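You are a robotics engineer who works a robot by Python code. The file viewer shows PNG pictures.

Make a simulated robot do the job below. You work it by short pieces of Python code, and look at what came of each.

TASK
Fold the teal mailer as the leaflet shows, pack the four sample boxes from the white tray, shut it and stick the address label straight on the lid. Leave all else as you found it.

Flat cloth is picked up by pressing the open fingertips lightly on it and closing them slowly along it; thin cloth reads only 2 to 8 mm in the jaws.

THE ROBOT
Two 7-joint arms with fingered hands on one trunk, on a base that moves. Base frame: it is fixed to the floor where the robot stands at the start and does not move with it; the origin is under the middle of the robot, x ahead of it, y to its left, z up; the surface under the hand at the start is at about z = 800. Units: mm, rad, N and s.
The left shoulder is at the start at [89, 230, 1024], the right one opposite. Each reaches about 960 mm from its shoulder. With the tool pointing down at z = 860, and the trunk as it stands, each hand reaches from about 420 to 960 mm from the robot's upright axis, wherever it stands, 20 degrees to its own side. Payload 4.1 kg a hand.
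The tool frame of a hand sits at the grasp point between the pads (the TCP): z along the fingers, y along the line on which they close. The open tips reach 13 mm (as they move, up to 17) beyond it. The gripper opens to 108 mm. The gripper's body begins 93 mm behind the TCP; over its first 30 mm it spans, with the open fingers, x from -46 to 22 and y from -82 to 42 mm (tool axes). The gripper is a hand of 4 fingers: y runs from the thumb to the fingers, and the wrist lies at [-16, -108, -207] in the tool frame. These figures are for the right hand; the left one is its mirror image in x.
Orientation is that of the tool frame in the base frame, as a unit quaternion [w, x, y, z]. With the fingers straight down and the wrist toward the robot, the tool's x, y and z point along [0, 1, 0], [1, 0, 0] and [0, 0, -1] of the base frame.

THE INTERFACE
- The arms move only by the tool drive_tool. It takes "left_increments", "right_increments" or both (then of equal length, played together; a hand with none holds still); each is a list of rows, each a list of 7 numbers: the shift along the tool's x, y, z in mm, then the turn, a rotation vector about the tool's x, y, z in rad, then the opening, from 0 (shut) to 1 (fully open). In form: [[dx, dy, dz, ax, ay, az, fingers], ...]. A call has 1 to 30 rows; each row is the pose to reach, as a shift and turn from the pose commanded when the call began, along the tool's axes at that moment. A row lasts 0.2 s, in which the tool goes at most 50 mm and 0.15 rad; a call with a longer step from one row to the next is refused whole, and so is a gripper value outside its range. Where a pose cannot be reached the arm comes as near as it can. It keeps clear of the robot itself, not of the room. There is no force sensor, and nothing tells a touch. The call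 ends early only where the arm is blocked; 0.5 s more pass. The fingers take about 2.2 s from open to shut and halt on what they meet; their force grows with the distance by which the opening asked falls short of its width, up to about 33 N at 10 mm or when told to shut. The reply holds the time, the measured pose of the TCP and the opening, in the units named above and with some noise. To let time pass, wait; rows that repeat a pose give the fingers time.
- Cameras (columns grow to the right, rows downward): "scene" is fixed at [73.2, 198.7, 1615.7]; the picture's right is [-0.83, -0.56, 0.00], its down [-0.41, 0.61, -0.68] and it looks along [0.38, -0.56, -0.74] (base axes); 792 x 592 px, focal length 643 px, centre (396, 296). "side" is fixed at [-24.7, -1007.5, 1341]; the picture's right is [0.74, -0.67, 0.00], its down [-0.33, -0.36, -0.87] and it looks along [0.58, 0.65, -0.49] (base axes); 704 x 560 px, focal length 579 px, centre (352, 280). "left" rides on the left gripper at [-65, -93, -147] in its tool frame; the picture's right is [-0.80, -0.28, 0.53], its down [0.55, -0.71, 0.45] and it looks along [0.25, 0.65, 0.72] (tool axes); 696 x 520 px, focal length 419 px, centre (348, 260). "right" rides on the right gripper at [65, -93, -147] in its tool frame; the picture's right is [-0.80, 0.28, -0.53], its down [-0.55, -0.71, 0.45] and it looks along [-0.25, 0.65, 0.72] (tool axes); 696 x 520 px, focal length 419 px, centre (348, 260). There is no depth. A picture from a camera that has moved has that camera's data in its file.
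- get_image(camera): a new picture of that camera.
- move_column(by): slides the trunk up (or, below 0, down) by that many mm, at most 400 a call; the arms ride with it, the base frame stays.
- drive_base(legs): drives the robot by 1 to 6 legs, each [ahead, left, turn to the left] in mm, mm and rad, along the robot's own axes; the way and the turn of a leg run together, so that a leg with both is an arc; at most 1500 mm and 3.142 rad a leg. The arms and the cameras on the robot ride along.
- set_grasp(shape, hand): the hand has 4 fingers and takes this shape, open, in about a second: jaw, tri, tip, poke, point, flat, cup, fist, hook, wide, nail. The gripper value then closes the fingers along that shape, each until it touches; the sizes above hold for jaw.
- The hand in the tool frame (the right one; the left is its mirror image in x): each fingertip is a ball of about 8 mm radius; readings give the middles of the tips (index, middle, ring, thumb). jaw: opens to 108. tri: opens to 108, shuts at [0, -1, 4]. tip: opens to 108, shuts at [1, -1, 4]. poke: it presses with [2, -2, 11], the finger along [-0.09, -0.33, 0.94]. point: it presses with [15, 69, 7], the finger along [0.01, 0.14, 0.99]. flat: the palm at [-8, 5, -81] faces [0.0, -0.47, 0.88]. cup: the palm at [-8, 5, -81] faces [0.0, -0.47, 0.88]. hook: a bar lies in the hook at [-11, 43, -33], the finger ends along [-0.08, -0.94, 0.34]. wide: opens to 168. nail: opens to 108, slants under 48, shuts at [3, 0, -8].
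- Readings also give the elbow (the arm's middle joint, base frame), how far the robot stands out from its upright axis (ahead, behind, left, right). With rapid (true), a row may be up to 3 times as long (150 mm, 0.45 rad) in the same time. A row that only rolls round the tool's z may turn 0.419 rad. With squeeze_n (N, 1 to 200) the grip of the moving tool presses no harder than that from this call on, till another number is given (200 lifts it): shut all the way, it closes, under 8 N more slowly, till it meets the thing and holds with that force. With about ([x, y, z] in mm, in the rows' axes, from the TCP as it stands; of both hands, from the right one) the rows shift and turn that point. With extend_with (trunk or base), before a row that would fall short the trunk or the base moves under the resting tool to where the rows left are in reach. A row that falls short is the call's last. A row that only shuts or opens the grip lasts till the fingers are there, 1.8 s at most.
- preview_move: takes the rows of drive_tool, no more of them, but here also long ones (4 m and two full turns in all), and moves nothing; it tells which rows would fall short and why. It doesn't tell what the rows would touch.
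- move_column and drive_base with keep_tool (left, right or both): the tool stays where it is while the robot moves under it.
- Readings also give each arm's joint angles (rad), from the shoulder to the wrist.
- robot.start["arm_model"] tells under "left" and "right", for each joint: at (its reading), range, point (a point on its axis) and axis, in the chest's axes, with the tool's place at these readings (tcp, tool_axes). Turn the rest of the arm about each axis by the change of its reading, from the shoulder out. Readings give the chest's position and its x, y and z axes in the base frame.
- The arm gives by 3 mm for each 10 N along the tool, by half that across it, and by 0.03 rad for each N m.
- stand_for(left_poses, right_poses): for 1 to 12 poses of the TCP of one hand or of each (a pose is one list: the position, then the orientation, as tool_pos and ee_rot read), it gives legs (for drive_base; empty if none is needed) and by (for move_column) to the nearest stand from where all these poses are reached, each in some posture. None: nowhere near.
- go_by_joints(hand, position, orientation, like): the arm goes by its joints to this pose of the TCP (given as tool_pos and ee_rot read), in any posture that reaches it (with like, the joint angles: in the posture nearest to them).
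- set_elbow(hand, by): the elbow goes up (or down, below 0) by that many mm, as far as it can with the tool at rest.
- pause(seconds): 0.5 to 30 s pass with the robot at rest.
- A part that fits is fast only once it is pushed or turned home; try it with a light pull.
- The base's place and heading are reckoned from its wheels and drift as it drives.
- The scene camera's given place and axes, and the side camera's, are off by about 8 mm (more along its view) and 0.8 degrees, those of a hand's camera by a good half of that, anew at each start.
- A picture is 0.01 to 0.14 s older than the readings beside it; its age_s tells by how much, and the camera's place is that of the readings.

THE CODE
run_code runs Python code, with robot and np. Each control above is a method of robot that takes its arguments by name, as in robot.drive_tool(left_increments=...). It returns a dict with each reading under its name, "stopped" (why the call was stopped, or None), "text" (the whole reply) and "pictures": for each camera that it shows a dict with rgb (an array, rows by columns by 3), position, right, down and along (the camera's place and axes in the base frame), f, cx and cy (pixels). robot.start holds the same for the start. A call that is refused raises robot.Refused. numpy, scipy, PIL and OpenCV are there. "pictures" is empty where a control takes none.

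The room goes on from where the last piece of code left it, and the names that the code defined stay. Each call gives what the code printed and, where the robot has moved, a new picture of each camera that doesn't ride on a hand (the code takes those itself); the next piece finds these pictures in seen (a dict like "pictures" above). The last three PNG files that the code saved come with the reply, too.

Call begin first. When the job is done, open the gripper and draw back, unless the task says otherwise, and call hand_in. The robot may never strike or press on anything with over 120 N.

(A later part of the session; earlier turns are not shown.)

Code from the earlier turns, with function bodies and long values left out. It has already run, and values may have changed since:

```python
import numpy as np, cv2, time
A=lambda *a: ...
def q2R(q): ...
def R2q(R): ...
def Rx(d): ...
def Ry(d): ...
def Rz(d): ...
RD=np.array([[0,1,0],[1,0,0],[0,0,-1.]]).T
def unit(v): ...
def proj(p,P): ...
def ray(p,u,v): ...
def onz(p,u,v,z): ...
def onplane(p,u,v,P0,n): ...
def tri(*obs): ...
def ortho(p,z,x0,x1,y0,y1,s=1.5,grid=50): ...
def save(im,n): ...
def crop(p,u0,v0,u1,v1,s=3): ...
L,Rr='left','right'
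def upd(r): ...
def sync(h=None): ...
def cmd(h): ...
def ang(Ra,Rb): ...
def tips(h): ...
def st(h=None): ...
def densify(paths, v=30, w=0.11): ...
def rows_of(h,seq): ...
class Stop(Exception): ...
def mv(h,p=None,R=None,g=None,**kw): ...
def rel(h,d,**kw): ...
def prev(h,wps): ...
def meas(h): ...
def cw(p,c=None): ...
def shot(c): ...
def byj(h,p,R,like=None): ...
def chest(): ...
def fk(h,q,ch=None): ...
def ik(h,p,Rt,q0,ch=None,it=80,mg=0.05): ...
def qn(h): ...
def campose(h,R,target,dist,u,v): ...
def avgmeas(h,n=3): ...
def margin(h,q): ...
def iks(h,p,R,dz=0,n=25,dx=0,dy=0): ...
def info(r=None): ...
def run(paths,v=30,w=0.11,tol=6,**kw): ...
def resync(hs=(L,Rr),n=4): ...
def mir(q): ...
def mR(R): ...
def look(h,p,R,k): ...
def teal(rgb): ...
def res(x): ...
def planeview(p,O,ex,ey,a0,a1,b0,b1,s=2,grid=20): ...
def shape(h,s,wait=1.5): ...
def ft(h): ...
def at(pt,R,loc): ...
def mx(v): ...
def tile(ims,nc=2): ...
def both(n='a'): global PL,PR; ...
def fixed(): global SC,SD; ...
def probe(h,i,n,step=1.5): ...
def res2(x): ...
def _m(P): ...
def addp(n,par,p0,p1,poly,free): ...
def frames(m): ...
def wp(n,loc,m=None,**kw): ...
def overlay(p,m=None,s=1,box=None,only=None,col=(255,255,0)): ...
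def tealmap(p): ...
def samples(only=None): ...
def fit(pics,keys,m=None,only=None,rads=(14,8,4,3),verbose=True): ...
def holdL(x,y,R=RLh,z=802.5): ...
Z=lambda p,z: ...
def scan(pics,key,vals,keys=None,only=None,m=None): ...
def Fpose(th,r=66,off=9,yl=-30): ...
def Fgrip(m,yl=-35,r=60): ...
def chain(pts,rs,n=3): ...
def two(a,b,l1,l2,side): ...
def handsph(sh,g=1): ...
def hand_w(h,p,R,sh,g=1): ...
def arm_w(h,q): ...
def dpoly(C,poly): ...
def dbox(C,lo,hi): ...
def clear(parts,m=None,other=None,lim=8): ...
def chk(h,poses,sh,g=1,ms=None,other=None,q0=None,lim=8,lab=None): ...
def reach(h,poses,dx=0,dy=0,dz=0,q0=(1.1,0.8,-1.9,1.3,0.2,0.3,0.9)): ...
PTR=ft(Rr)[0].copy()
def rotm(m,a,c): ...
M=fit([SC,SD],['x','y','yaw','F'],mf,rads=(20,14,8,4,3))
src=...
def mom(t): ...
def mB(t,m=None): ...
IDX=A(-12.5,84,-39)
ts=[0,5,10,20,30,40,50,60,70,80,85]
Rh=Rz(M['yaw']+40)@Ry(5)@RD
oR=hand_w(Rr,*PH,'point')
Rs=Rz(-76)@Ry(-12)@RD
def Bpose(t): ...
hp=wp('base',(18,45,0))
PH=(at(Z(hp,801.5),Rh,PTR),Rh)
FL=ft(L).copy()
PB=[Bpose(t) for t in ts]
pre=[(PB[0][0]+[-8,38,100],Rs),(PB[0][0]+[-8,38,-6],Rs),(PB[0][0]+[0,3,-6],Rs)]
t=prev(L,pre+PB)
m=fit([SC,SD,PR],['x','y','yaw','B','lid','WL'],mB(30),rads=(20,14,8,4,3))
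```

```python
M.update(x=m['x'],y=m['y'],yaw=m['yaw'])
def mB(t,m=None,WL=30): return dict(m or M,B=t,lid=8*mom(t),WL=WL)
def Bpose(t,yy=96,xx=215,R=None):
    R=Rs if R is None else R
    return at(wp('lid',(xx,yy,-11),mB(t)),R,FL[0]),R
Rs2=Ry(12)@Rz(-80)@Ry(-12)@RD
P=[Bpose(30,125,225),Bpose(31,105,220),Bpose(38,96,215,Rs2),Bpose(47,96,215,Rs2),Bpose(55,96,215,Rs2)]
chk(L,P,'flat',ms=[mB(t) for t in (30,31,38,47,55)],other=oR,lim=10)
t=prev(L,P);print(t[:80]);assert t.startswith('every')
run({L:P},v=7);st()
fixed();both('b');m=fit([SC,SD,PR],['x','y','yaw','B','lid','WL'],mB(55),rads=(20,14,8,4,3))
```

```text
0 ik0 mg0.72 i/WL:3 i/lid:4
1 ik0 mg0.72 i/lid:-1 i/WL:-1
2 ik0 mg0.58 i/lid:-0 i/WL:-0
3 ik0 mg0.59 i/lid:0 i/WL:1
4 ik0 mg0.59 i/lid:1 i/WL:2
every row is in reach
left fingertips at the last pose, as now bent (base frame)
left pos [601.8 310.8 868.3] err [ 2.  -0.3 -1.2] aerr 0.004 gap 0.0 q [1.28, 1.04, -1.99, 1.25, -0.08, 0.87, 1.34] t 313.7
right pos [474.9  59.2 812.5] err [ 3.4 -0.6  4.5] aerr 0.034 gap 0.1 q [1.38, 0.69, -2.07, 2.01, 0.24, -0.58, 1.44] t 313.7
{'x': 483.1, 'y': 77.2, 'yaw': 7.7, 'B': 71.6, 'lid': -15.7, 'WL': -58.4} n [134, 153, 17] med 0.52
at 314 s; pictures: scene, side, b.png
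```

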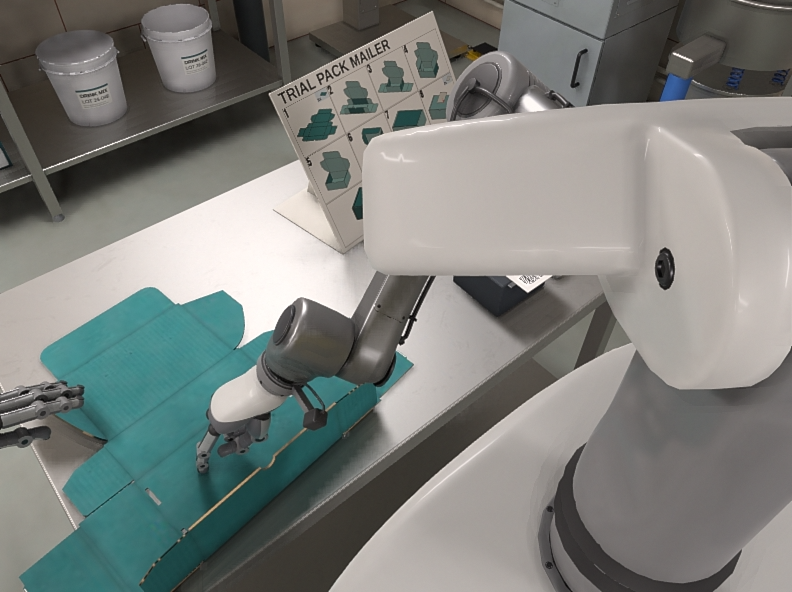

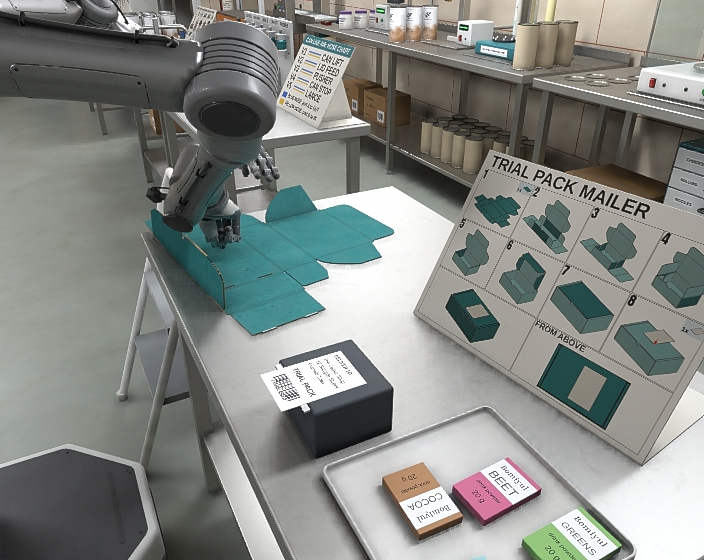

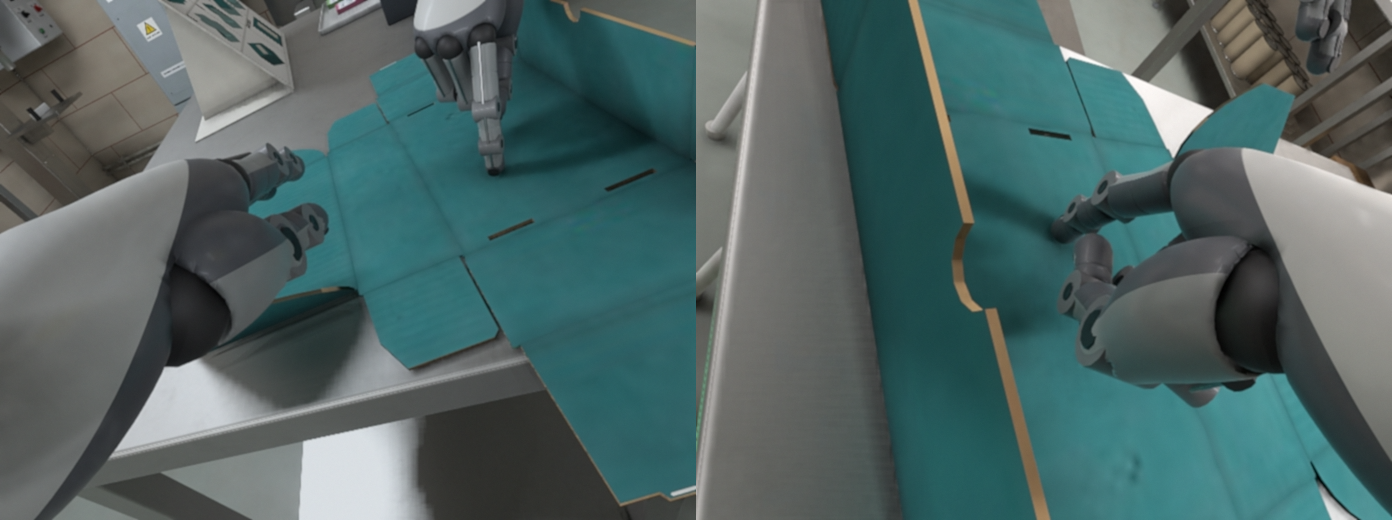

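```python
st()
mv(L,(600,400,1020),Rz(-55)@Ry(5)@RD)
shape(L,'tri',0);mv(L,g=0.5)
fixed();both('a')
m=fit([SC,SD],['x','y','yaw','B','lid'],dict(M,x=483,y=77,yaw=7,B=3,lid=0,WL=60),rads=(20,14,8,4,3))
print(scan([SC,SD,PL,PR],'WL',range(20,110,2),only=['WL'],m=m))
M=fit([SC,SD,PL,PR],['x','y','yaw','B','lid','WL','F'],dict(m,WL=scan([SC,SD,PL,PR],'WL',range(20,110,2),only=['WL'],m=m)[0][1]),rads=(6,4,3))
save(tile([overlay(PL),overlay(SD,box=(120,140,450,380),s=2.1)]),'a')
```

```text
left pos [601.8 310.8 868.3] err [ 2.  -0.3 -1.2] aerr 0.004 gap 0.0 q [1.28, 1.04, -1.99, 1.25, -0.08, 0.87, 1.34] t 313.7
right pos [474.9  59.2 812.5] err [ 3.4 -0.6  4.5] aerr 0.034 gap 0.1 q [1.38, 0.69, -2.07, 2.01, 0.24, -0.58, 1.44] t 313.7
{'x': 483.0, 'y': 77.4, 'yaw': 7.6, 'B': 0.4, 'lid': -0.3} n [227, 285] med 0.49
[(21.7, 58), (21.3, 60), (19.2, 62), (16.1, 56)]
{'x': 482.2, 'y': 77.8, 'yaw': 7.6, 'B': 1.9, 'lid': -2.3, 'WL': 60.2, 'F': 91.8} n [226, 285, 124, 61] med 0.50
at 318 s; pictures: scene, side, a.png
```

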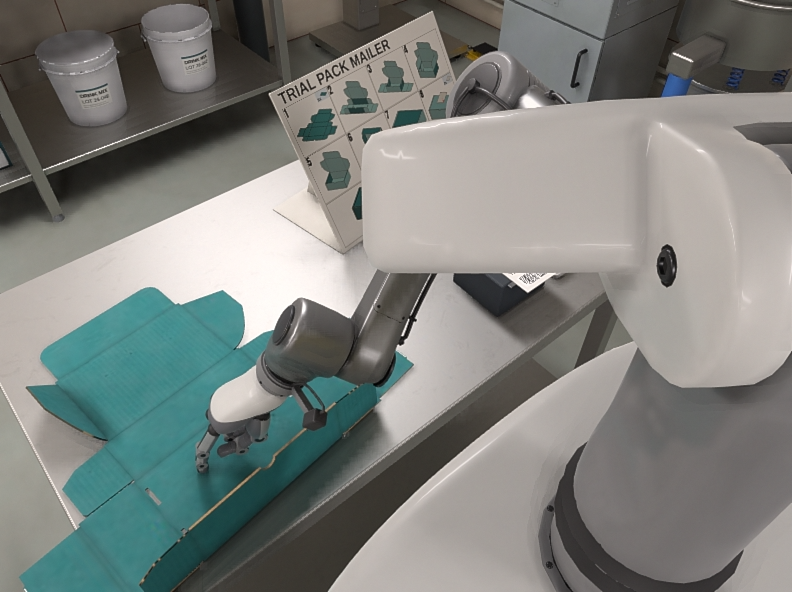

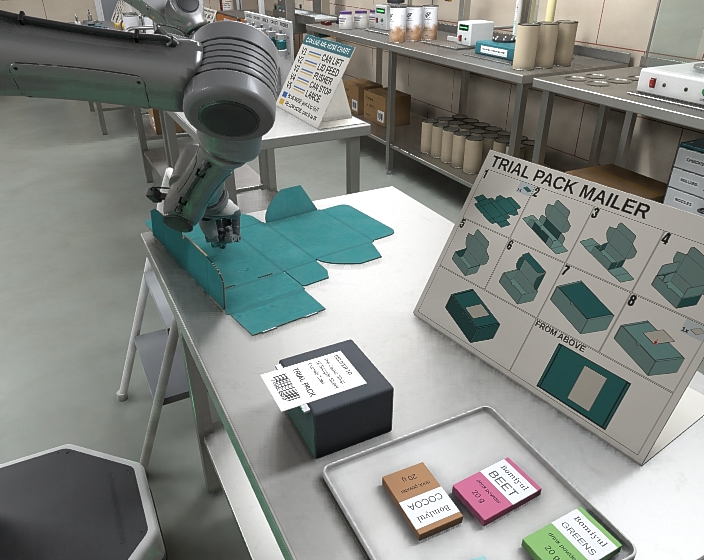

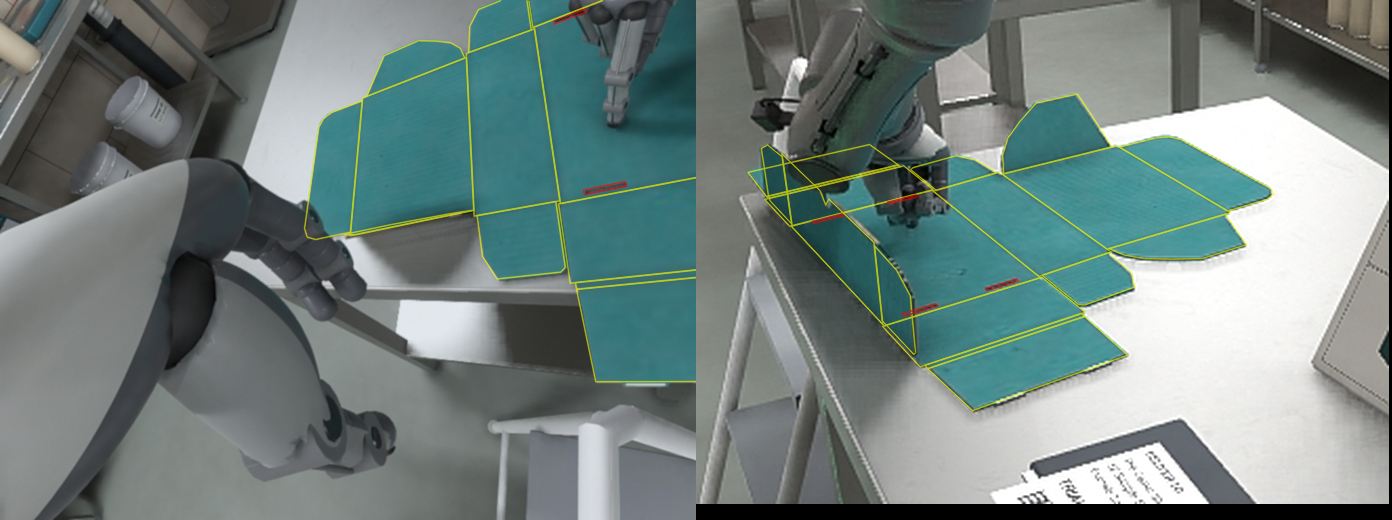

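```python
M.update(B=0.5,lid=0)
def mB(t,m=None,WL=84): return dict(m or M,B=t,lid=8*mom(t),WL=WL)
def Wgrip(m,lean,xx=243,yy=159):
    Rw,tw=frames(m)['WL']
    z=-Rw[:,1];y=Rw[:,2];R=np.stack([np.cross(y,z),y,z],1)@Ry(lean)
    return wp('WL',(xx,yy,0),m),R
for ln in(-16,16): print(Wgrip(M,ln)[1][:,2])
ts=[0,10,20,30,40,50,60,70,80,90,97]
def lean(t): return np.interp(t,[0,50,97],[-10,-5,22])
sg=1 if Wgrip(M,16)[1][0,2]<0 else -1
ms=[mB(t) for t in ts];PB=[Wgrip(m,sg*lean(t)) for m,t in zip(ms,ts)]
m70=dict(M,WL=66);p,R=Wgrip(m70,sg*lean(0));pre=[(p-R[:,2]*60,R,0.4),(p,R,0.4),(p,R,0)]
oR=hand_w(Rr,*meas(Rr),'point')
q=chk(L,pre,'tri',other=oR)
chk(L,PB,'tri',0,ms=ms,other=oR,lab=ts,q0=q);print(prev(L,pre+PB)[:200])
print(clear(oR,ms[-1],lim=25))
```

```text
[-0.2 -0.5 -0.8]
[ 0.3 -0.4 -0.8]
0 ik0 mg1.00 
1 ik0 mg0.96 
2 ik0 mg0.96 t/WL:-7 i/WL:3 m/WL:3
0 ik0 mg0.72 t/WL:-2 i/WL:-1 m/WL:-1
10 ik0 mg0.77 t/WL:-2 m/WL:-1 i/WL:-1
20 ik0 mg0.81 t/WL:-2 m/WL:-1 i/WL:-1
30 ik0 mg0.73 t/WL:-2 i/WL:-1 m/WL:-1
40 ik0 mg0.59 t/WL:-2 i/WL:-1 m/WL:-1
50 ik0 mg0.49 t/WL:-2 m/WL:-1 i/WL:-1
60 ik0 mg0.41 t/WL:-2 i/WL:-1 m/WL:-1 r/WL:6
70 ik0 mg0.35 t/WL:-2 m/WL:-1 i/WL:-1 r/WL:3
80 ik0 mg0.32 t/WL:-2 i/WL:-1 m/WL:-1 r/WL:1
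90 ik0 mg0.32 t/WL:-2 m/WL:-1 i/WL:-1 r/WL:0
97 ik0 mg0.34 t/WL:-2 i/WL:-1 m/WL:-1 r/WL:1
every row is in reach
left fingertips at the last pose, as now bent (base frame): [[489.0, 28.0, 933.0], [490.0, 28.0, 951.0], [438.0, 83.0, 973.0], [505.0, 96.0, 947.0]]
i/base:-0 i/table:2 palm/lid:6 r/lid:14 palm/T:16 palm/B:19 r/B:20 palm/WR:25
at 318 s; pictures: scene, side
```

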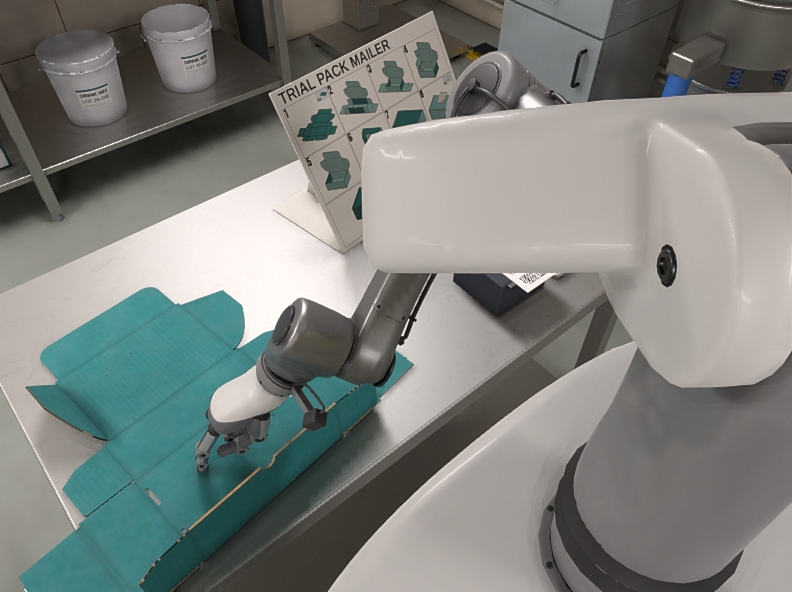

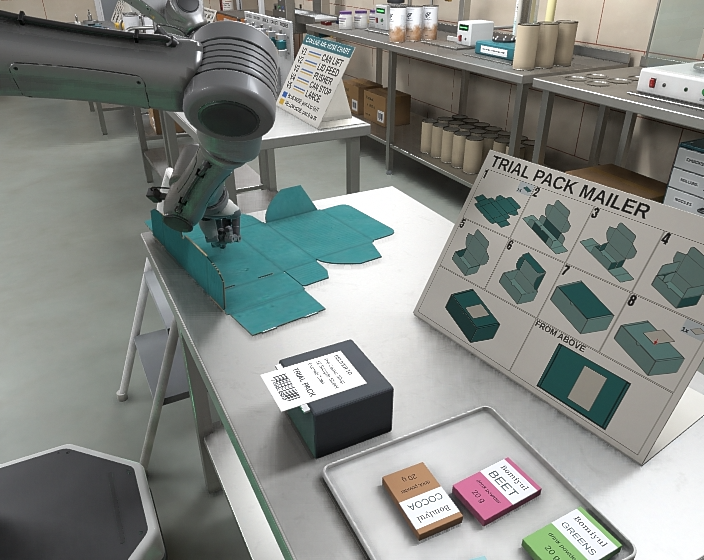

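```python
run({L:pre[:1]});run({L:pre[1:2]},v=12);mv(L,g=0,squeeze_n=22);upd(robot.pause(seconds=0.5));st(L);print(ft(L))
run({L:PB[:1]},v=5,w=0.05)
run({L:PB[1:6]},v=8,w=0.06,tol=9);st()
fixed();both('a');m=fit([SC,SD,PR,PL],['x','y','yaw','B','lid','WL'],ms[5],rads=(14,8,4,3))
```

```text
left pos [707.9 237.3 846. ] err [ 2.3 -1.1 -0.3] aerr 0.005 gap 0.8 q [1.01, 0.82, -1.55, 1.0, -0.07, 0.76, 0.98] t 324.4
[[ -8.1   3.2   3.3]
 [  7.6   1.7   2.6]
 [ 27.   -5.5 -69.2]
 [ -1.  -11.3   2.7]]
left pos [598.  208.7 960.6] err [ 2.6 -0.2 -0.1] aerr 0.009 gap 2.0 q [1.09, 1.16, -1.76, 2.02, -0.85, -0.59, 0.99] t 331.4
right pos [474.8  59.4 811.3] err [ 3.4 -0.4  3.3] aerr 0.032 gap 103.7 q [1.38, 0.68, -2.07, 2.01, 0.24, -0.58, 1.44] t 331.4
{'x': 482.5, 'y': 78.2, 'yaw': 7.7, 'B': 48.9, 'lid': 12.3, 'WL': 84.4} n [204, 282, 49, 60] med 0.54
at 331 s; pictures: scene, side, a.png
```

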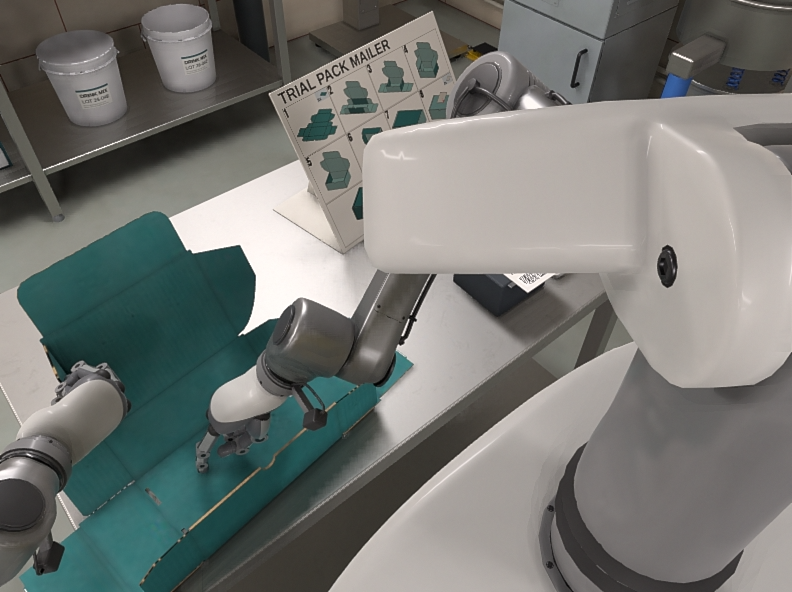

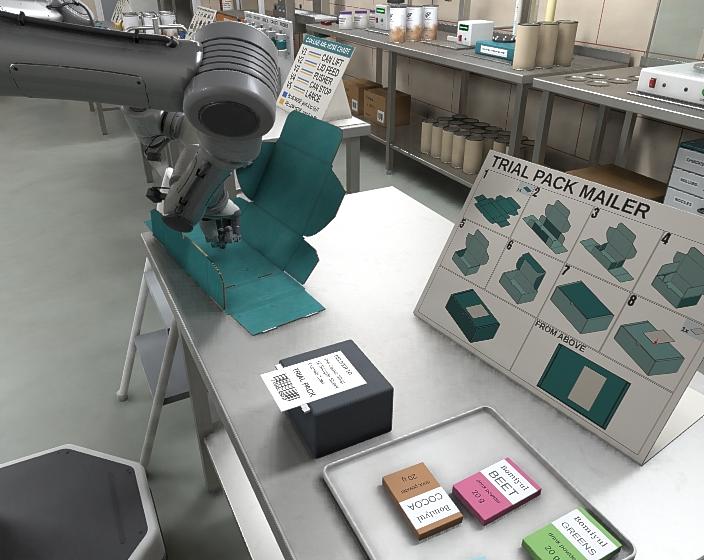

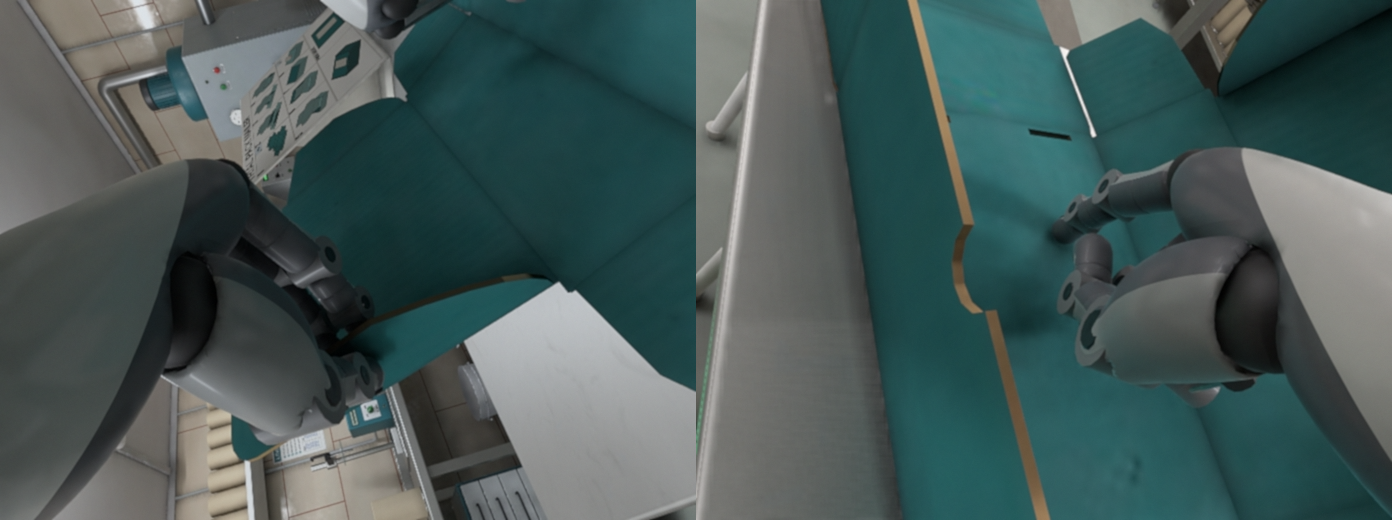

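```python
run({L:PB[6:10]},v=8,w=0.06,tol=9);st()
fixed();both('a');m=fit([SC,SD,PR,PL],['x','y','yaw','B','lid','WL'],ms[9],rads=(14,8,4,3))
print(clear(hand_w(Rr,*meas(Rr),'point'),m,lim=25))
```

```text
left pos [478.8 191.6 956.2] err [ 1.6 -1.6  2. ] aerr 0.013 gap 2.6 q [0.88, 1.08, -1.88, 2.2, -1.16, -1.07, 0.64] t 335.1
right pos [474.8  59.1 811.7] err [ 3.3 -0.7  3.7] aerr 0.034 gap 0.0 q [1.38, 0.69, -2.07, 2.01, 0.25, -0.58, 1.44] t 335.1
{'x': 482.7, 'y': 77.7, 'yaw': 7.7, 'B': 90.8, 'lid': 12.6, 'WL': 85.4} n [185, 189, 21, 24] med 0.51
i/base:-1 i/table:2 palm/lid:19
at 335 s; pictures: scene, side, a.png
```

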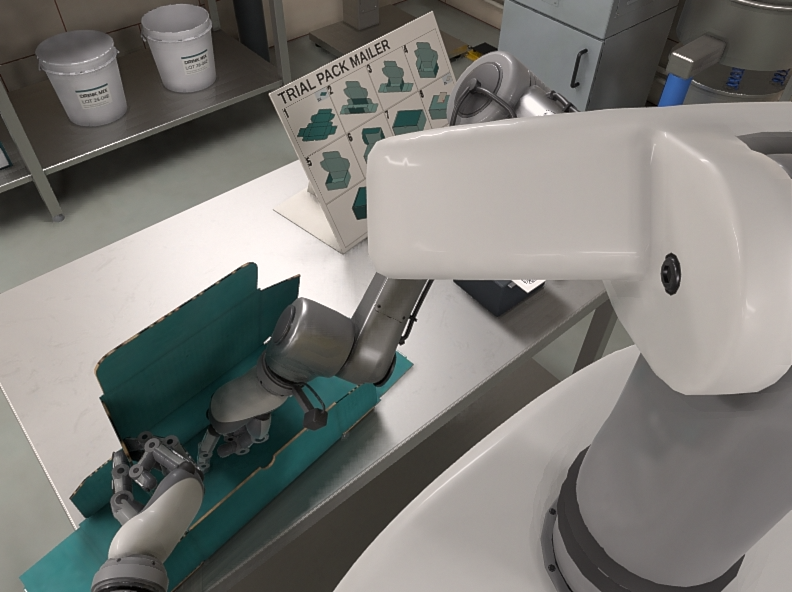

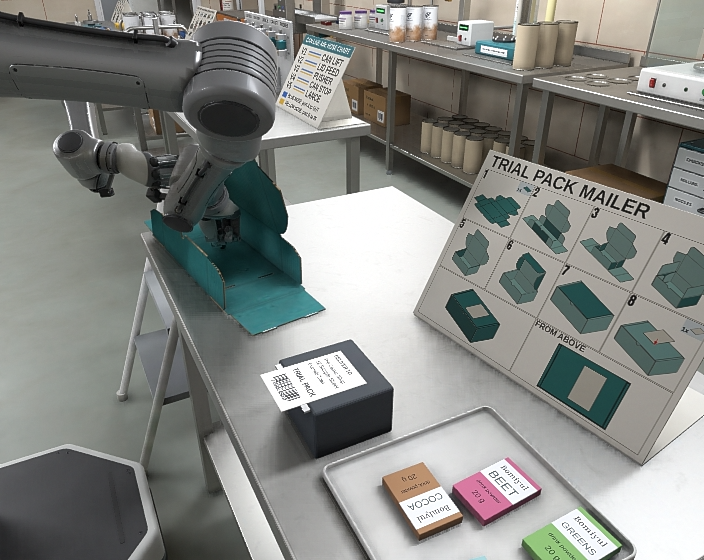

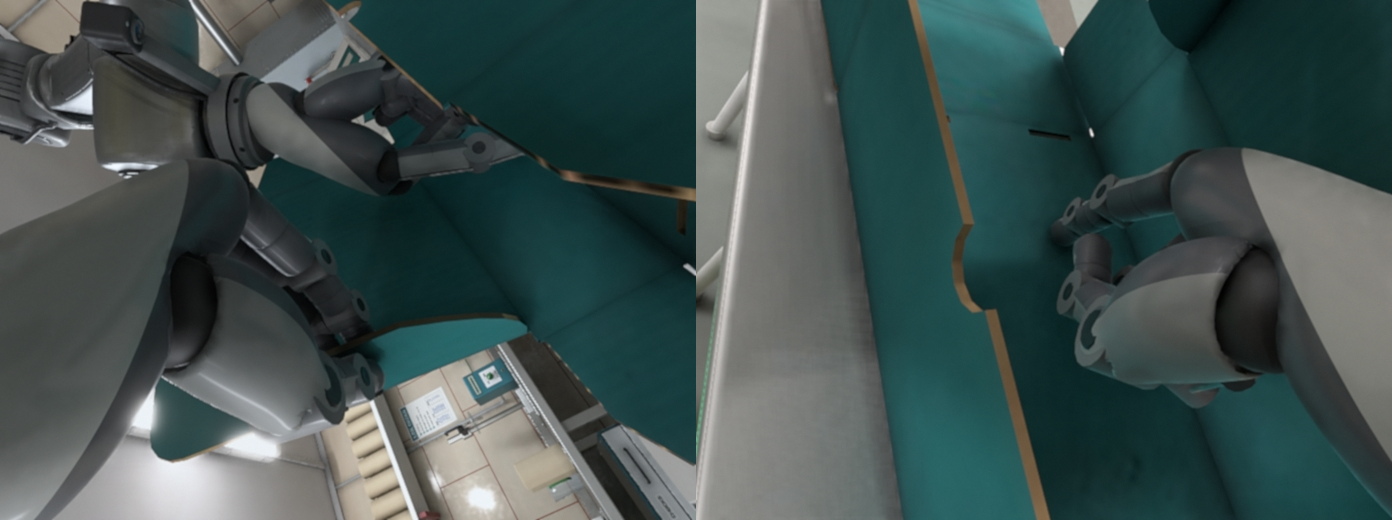

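```python
pc,Rc=cmd(Rr);tip=pc+Rc@PTR;Y=Rz(M['yaw'])
for a in(8,14):
    R=Y@Ry(-a)@Y.T@Rc;o=hand_w(Rr,at(tip+[0,0,6],R,PTR),R,'point')
    print(a,[clear(o,mB(t),lim=12) for t in(100,106,110)],reach(Rr,[(at(tip,R,PTR),R)],q0=qn(Rr)))
ts2=[97,102,106,110];ms2=[mB(t) for t in ts2];PB2=[Wgrip(m,sg*22) for m in ms2]
chk(L,PB2,'tri',0,ms=ms2,other=o,lab=ts2,lim=20);print(prev(L,PB2)[:100])
```

```text
8 ['i/base:-1 i/table:2 t/F:11', 'i/base:-1 palm/lid:1 i/table:2 palm/T:4 r/lid:10 t/F:11', 'palm/T:-16 palm/lid:-7 i/base:-1 i/table:2 r/lid:3 palm/WR:6 t/F:11'] ['0.48']
14 ['i/base:-1 t/F:-0 i/table:2', 'i/base:-1 t/F:-0 i/table:2 palm/lid:10', 'i/base:-1 t/F:-0 palm/lid:2 i/table:2 palm/T:9 r/lid:10'] ['0.48']
97 ik0 mg0.33 t/WL:-2 i/WL:-1 m/WL:-1 r/WL:1
102 ik0 mg0.39 t/WL:-2 m/WL:-1 i/WL:-1 r/WL:1
106 ik0 mg0.44 t/WL:-2 i/WL:-1 m/WL:-1 r/WL:1
110 ik0 mg0.50 t/WL:-2 i/WL:-1 m/WL:-1 r/WL:1 i/F:14
every row is in reach
left fingertips at the last pose, as now bent (base frame): [[466.0, 65.0, 913
at 335 s; pictures: scene, side
```

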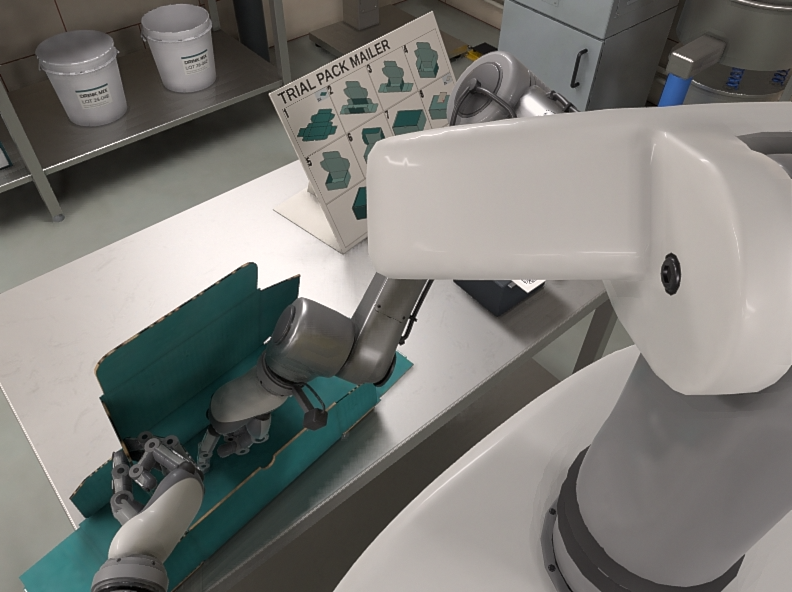

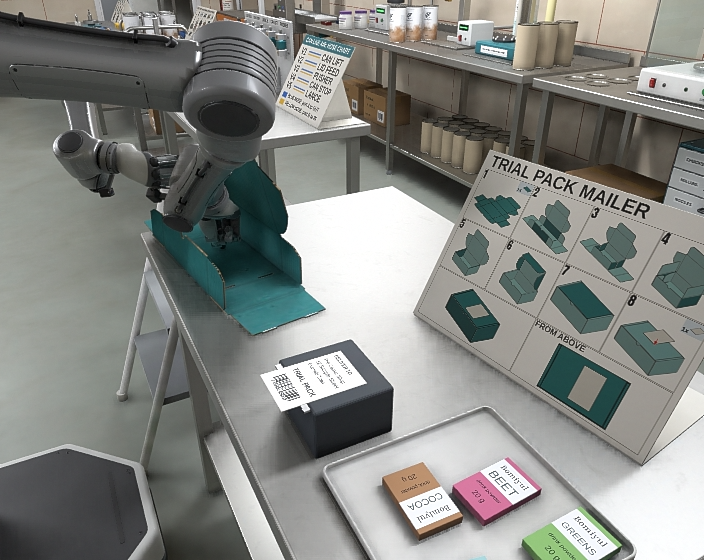

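```python
R=Y@Ry(-12)@Y.T@Rc
mv(Rr,at(tip+[-1,0,0],R,PTR),R,w=0.04,tol=12)
run({L:PB2[:3]},v=6,w=0.05,tol=9);st()
fixed();both('a');m=fit([SC,SD,PR,PL],['x','y','yaw','B','lid','WL'],ms2[2],rads=(14,8,4,3))
back=[dict(M,B=b,lid=l,WL=w) for b,l,w in[(96,10,80),(86,7,74),(76,4,68),(66,1,62)]]
run({L:[Wgrip(mm,sg*l) for mm,l in zip(back,(20,16,12,8))]},v=8,w=0.06,tol=9)
mv(L,g=0.4,squeeze_n=200);p,R=cmd(L);mv(L,p-R[:,2]*60)
fixed();both('a');M=fit([SC,SD,PR,PL],['x','y','yaw','B','lid','WL'],back[-1],rads=(20,14,8,4,3))
```

```text
left pos [436.8 186.9 929.5] err [ 0.1 -0.9  1.1] aerr 0.011 gap 3.3 q [0.76, 0.97, -1.92, 2.07, -1.42, -1.24, 0.56] t 339.3
right pos [472.6  60.5 806.2] err [2.8 0.8 5.1] aerr 0.031 gap 0.0 q [1.23, 0.7, -2.01, 2.04, -0.05, -0.78, 1.46] t 339.3
{'x': 482.7, 'y': 79.2, 'yaw': 7.6, 'B': 108.2, 'lid': 12.1, 'WL': 81.0} n [164, 126, 18, 61] med 0.51
{'x': 482.7, 'y': 77.4, 'yaw': 7.5, 'B': 64.3, 'lid': 3.2, 'WL': 53.6} n [204, 178, 41, 93] med 0.55
at 347 s; pictures: scene, side, a.png
```

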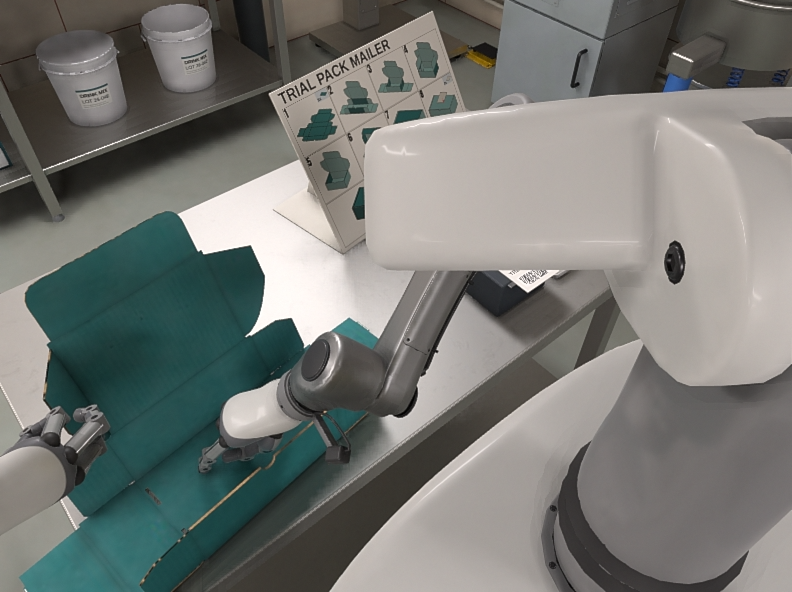

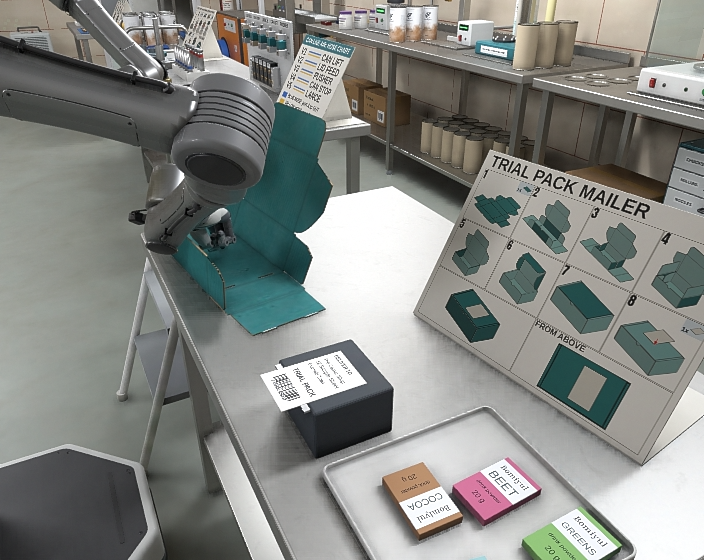

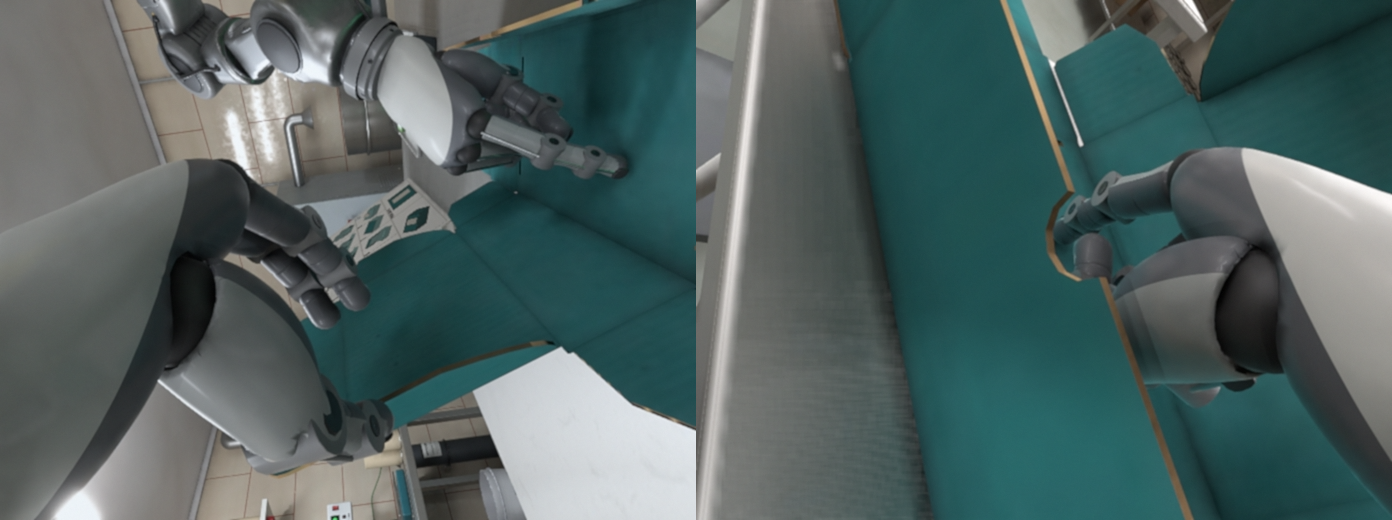

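```python
R=Y@Ry(-3)@Y.T@Rc
mv(Rr,at(tip,R,PTR),R,w=0.04,tol=12)
p,R=cmd(L);mv(L,p-R[:,2]*30);shape(L,'point');PT=ft(L)[0].copy()
Rl_=frames(M)['lid'][0];z=-Rl_[:,2];y=-Rl_[:,1];Rw=np.stack([np.cross(y,z),y,z],1)@Ry(sg*10)
def Wpush(w,db=0,dl=0,off=9): 
    m=dict(M,WL=w,B=M['B']-db,lid=M['lid']-dl);return (at(wp('WL',(228,165,off),m),Rw,PT),Rw),m
seq=[Wpush(70),Wpush(54),Wpush(40,3,1),Wpush(25,8,3),Wpush(10,13,5)]
pre=[(seq[0][0][0]+Rl_[:,2]*45,Rw)]
oR=hand_w(Rr,*meas(Rr),'point')
chk(L,pre+[s_[0] for s_ in seq],'point',ms=[M,M]+[s_[1] for s_ in seq[1:]],other=oR,lim=12)
t=prev(L,pre+[s_[0] for s_ in seq]);print(t[:60]);assert t.startswith('every')
run({L:pre});run({L:[s_[0] for s_ in seq]},v=8)
fixed();both('a');m=fit([SC,SD,PR,PL],['x','y','yaw','B','lid','WL'],seq[-1][1],rads=(20,14,8,4,3))
```

```text
0 ik0 mg0.19 
1 ik0 mg0.34 
2 ik0 mg0.37 i/WL:-0
3 ik0 mg0.44 i/WL:-0
4 ik0 mg0.54 i/WL:-0
5 ik0 mg0.66 i/WL:-0
every row is in reach
left fingertips at the last pose, as n
{'x': 482.5, 'y': 77.8, 'yaw': 7.7, 'B': 44.2, 'lid': -1.4, 'WL': 25.8} n [227, 281, 58, 75] med 0.52
at 357 s; pictures: scene, side, a.png
```

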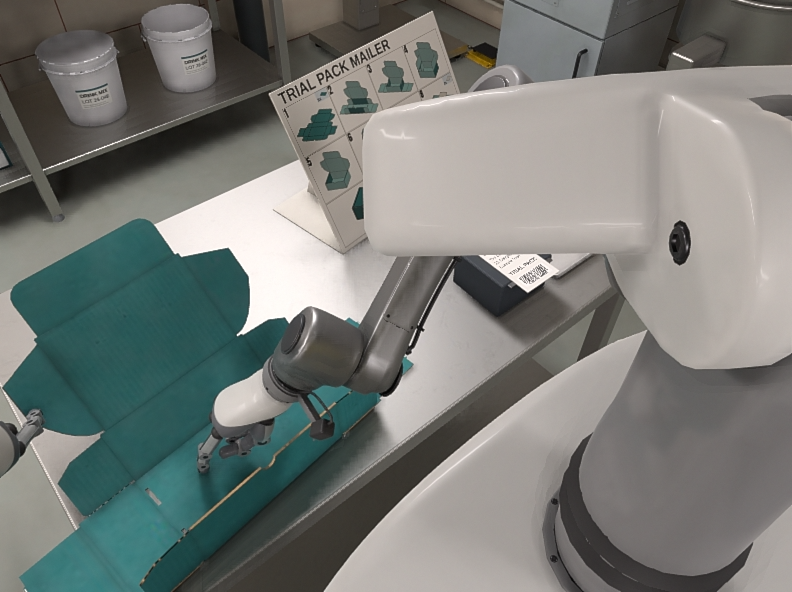

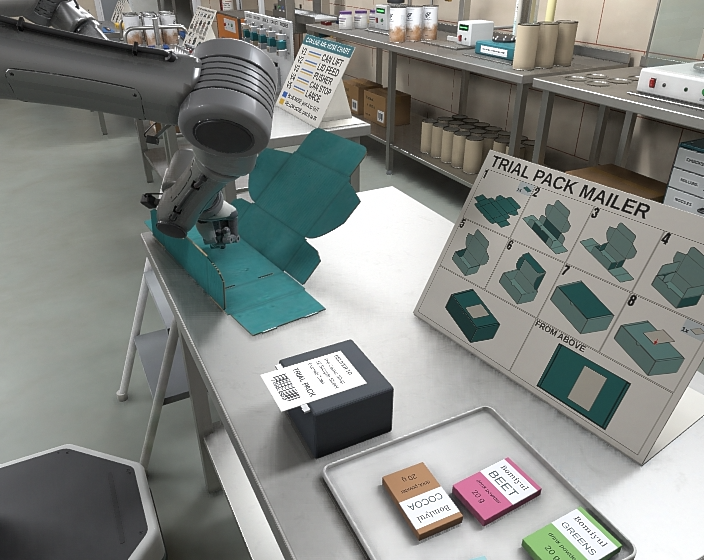

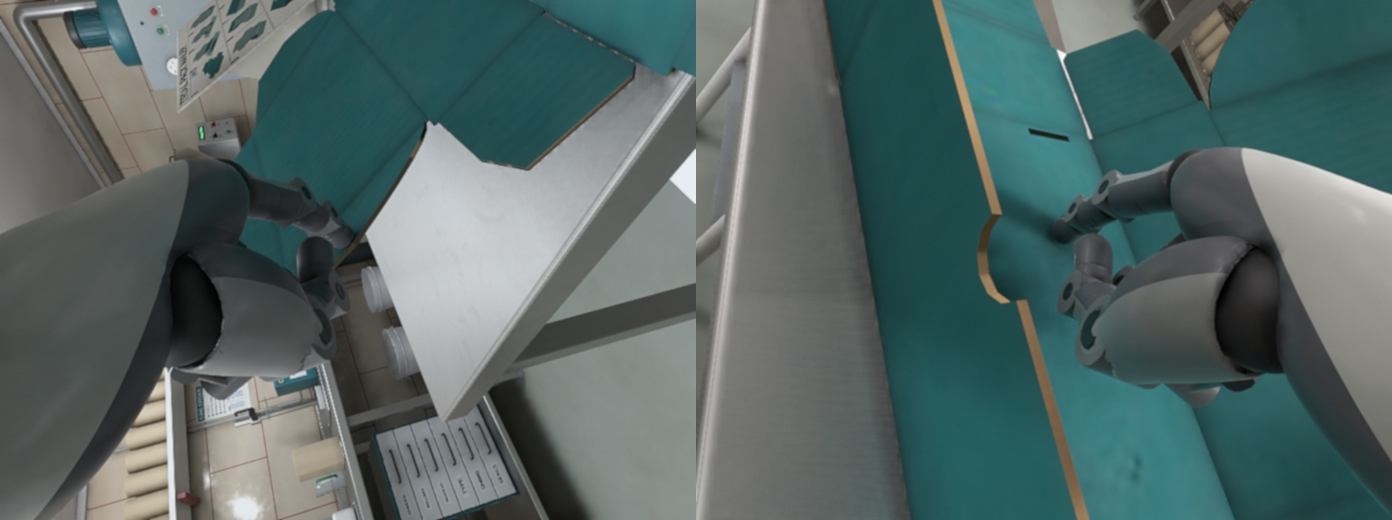

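```python
run({L:[s_[0] for s_ in seq[::-1][1:]]+pre},v=12)
fixed();both('a');m=fit([SC,SD,PR,PL],['x','y','yaw','B','lid','WL','F'],dict(M,B=60,WL=48),rads=(20,14,8,4,3))
```

```text
{'x': 482.3, 'y': 78.3, 'yaw': 7.7, 'B': 52.0, 'lid': -4.0, 'WL': 38.5, 'F': 93.0} n [211, 266, 66, 85] med 0.53
at 361 s; pictures: scene, side, a.png
```

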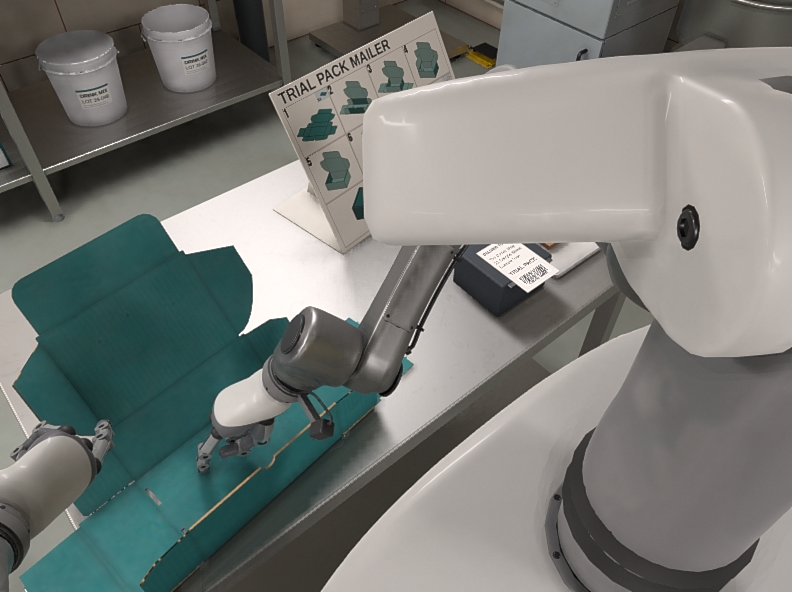

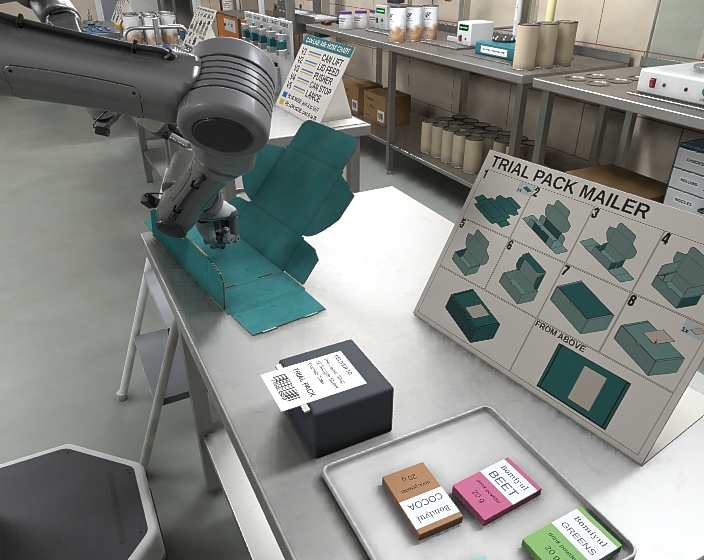

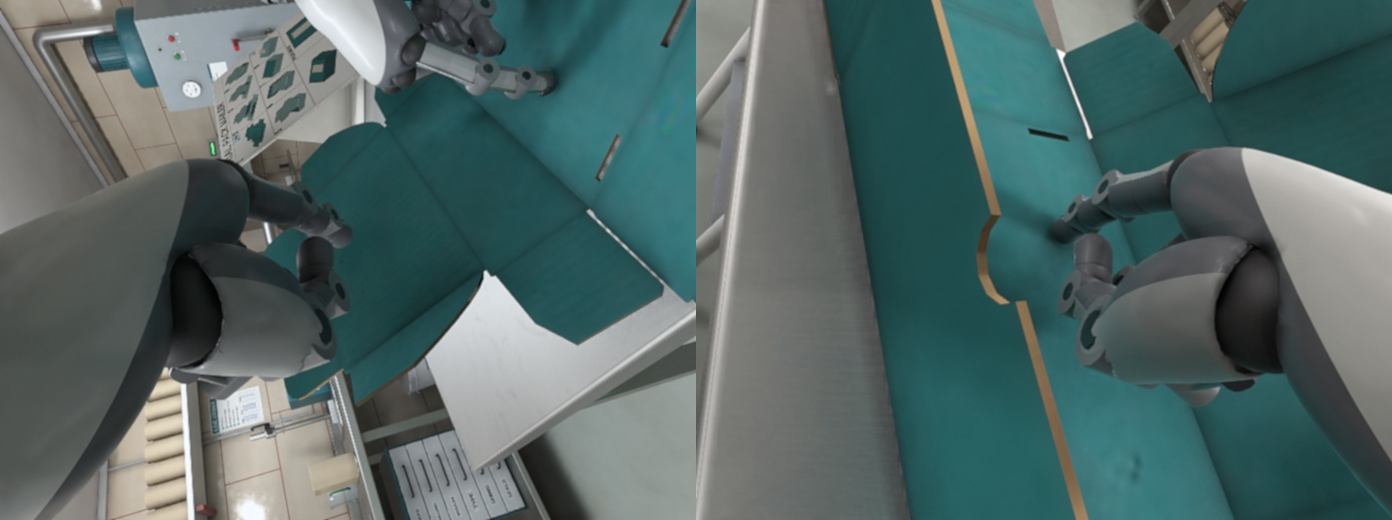

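```python
M=m
upd(robot.pause(seconds=20))
fixed();both('a');m=fit([SC,SD,PR,PL],['x','y','yaw','B','lid','WL','F','T','WR','eBL','eBR'],M,rads=(8,4,3))
save(tile([overlay(SC,m,box=(0,190,420,592),s=1.5),overlay(SD,m,box=(120,110,420,360),s=2.4)]),'a')
```

```text
{'x': 482.2, 'y': 79.0, 'yaw': 7.7, 'B': 52.6, 'lid': -4.0, 'WL': 38.4, 'F': 92.9, 'T': -3.3, 'WR': -3.1, 'eBL': -1.0, 'eBR': -1.3} n [202, 266, 65, 90] med 0.60
at 381 s; pictures: scene, side, a.png
```

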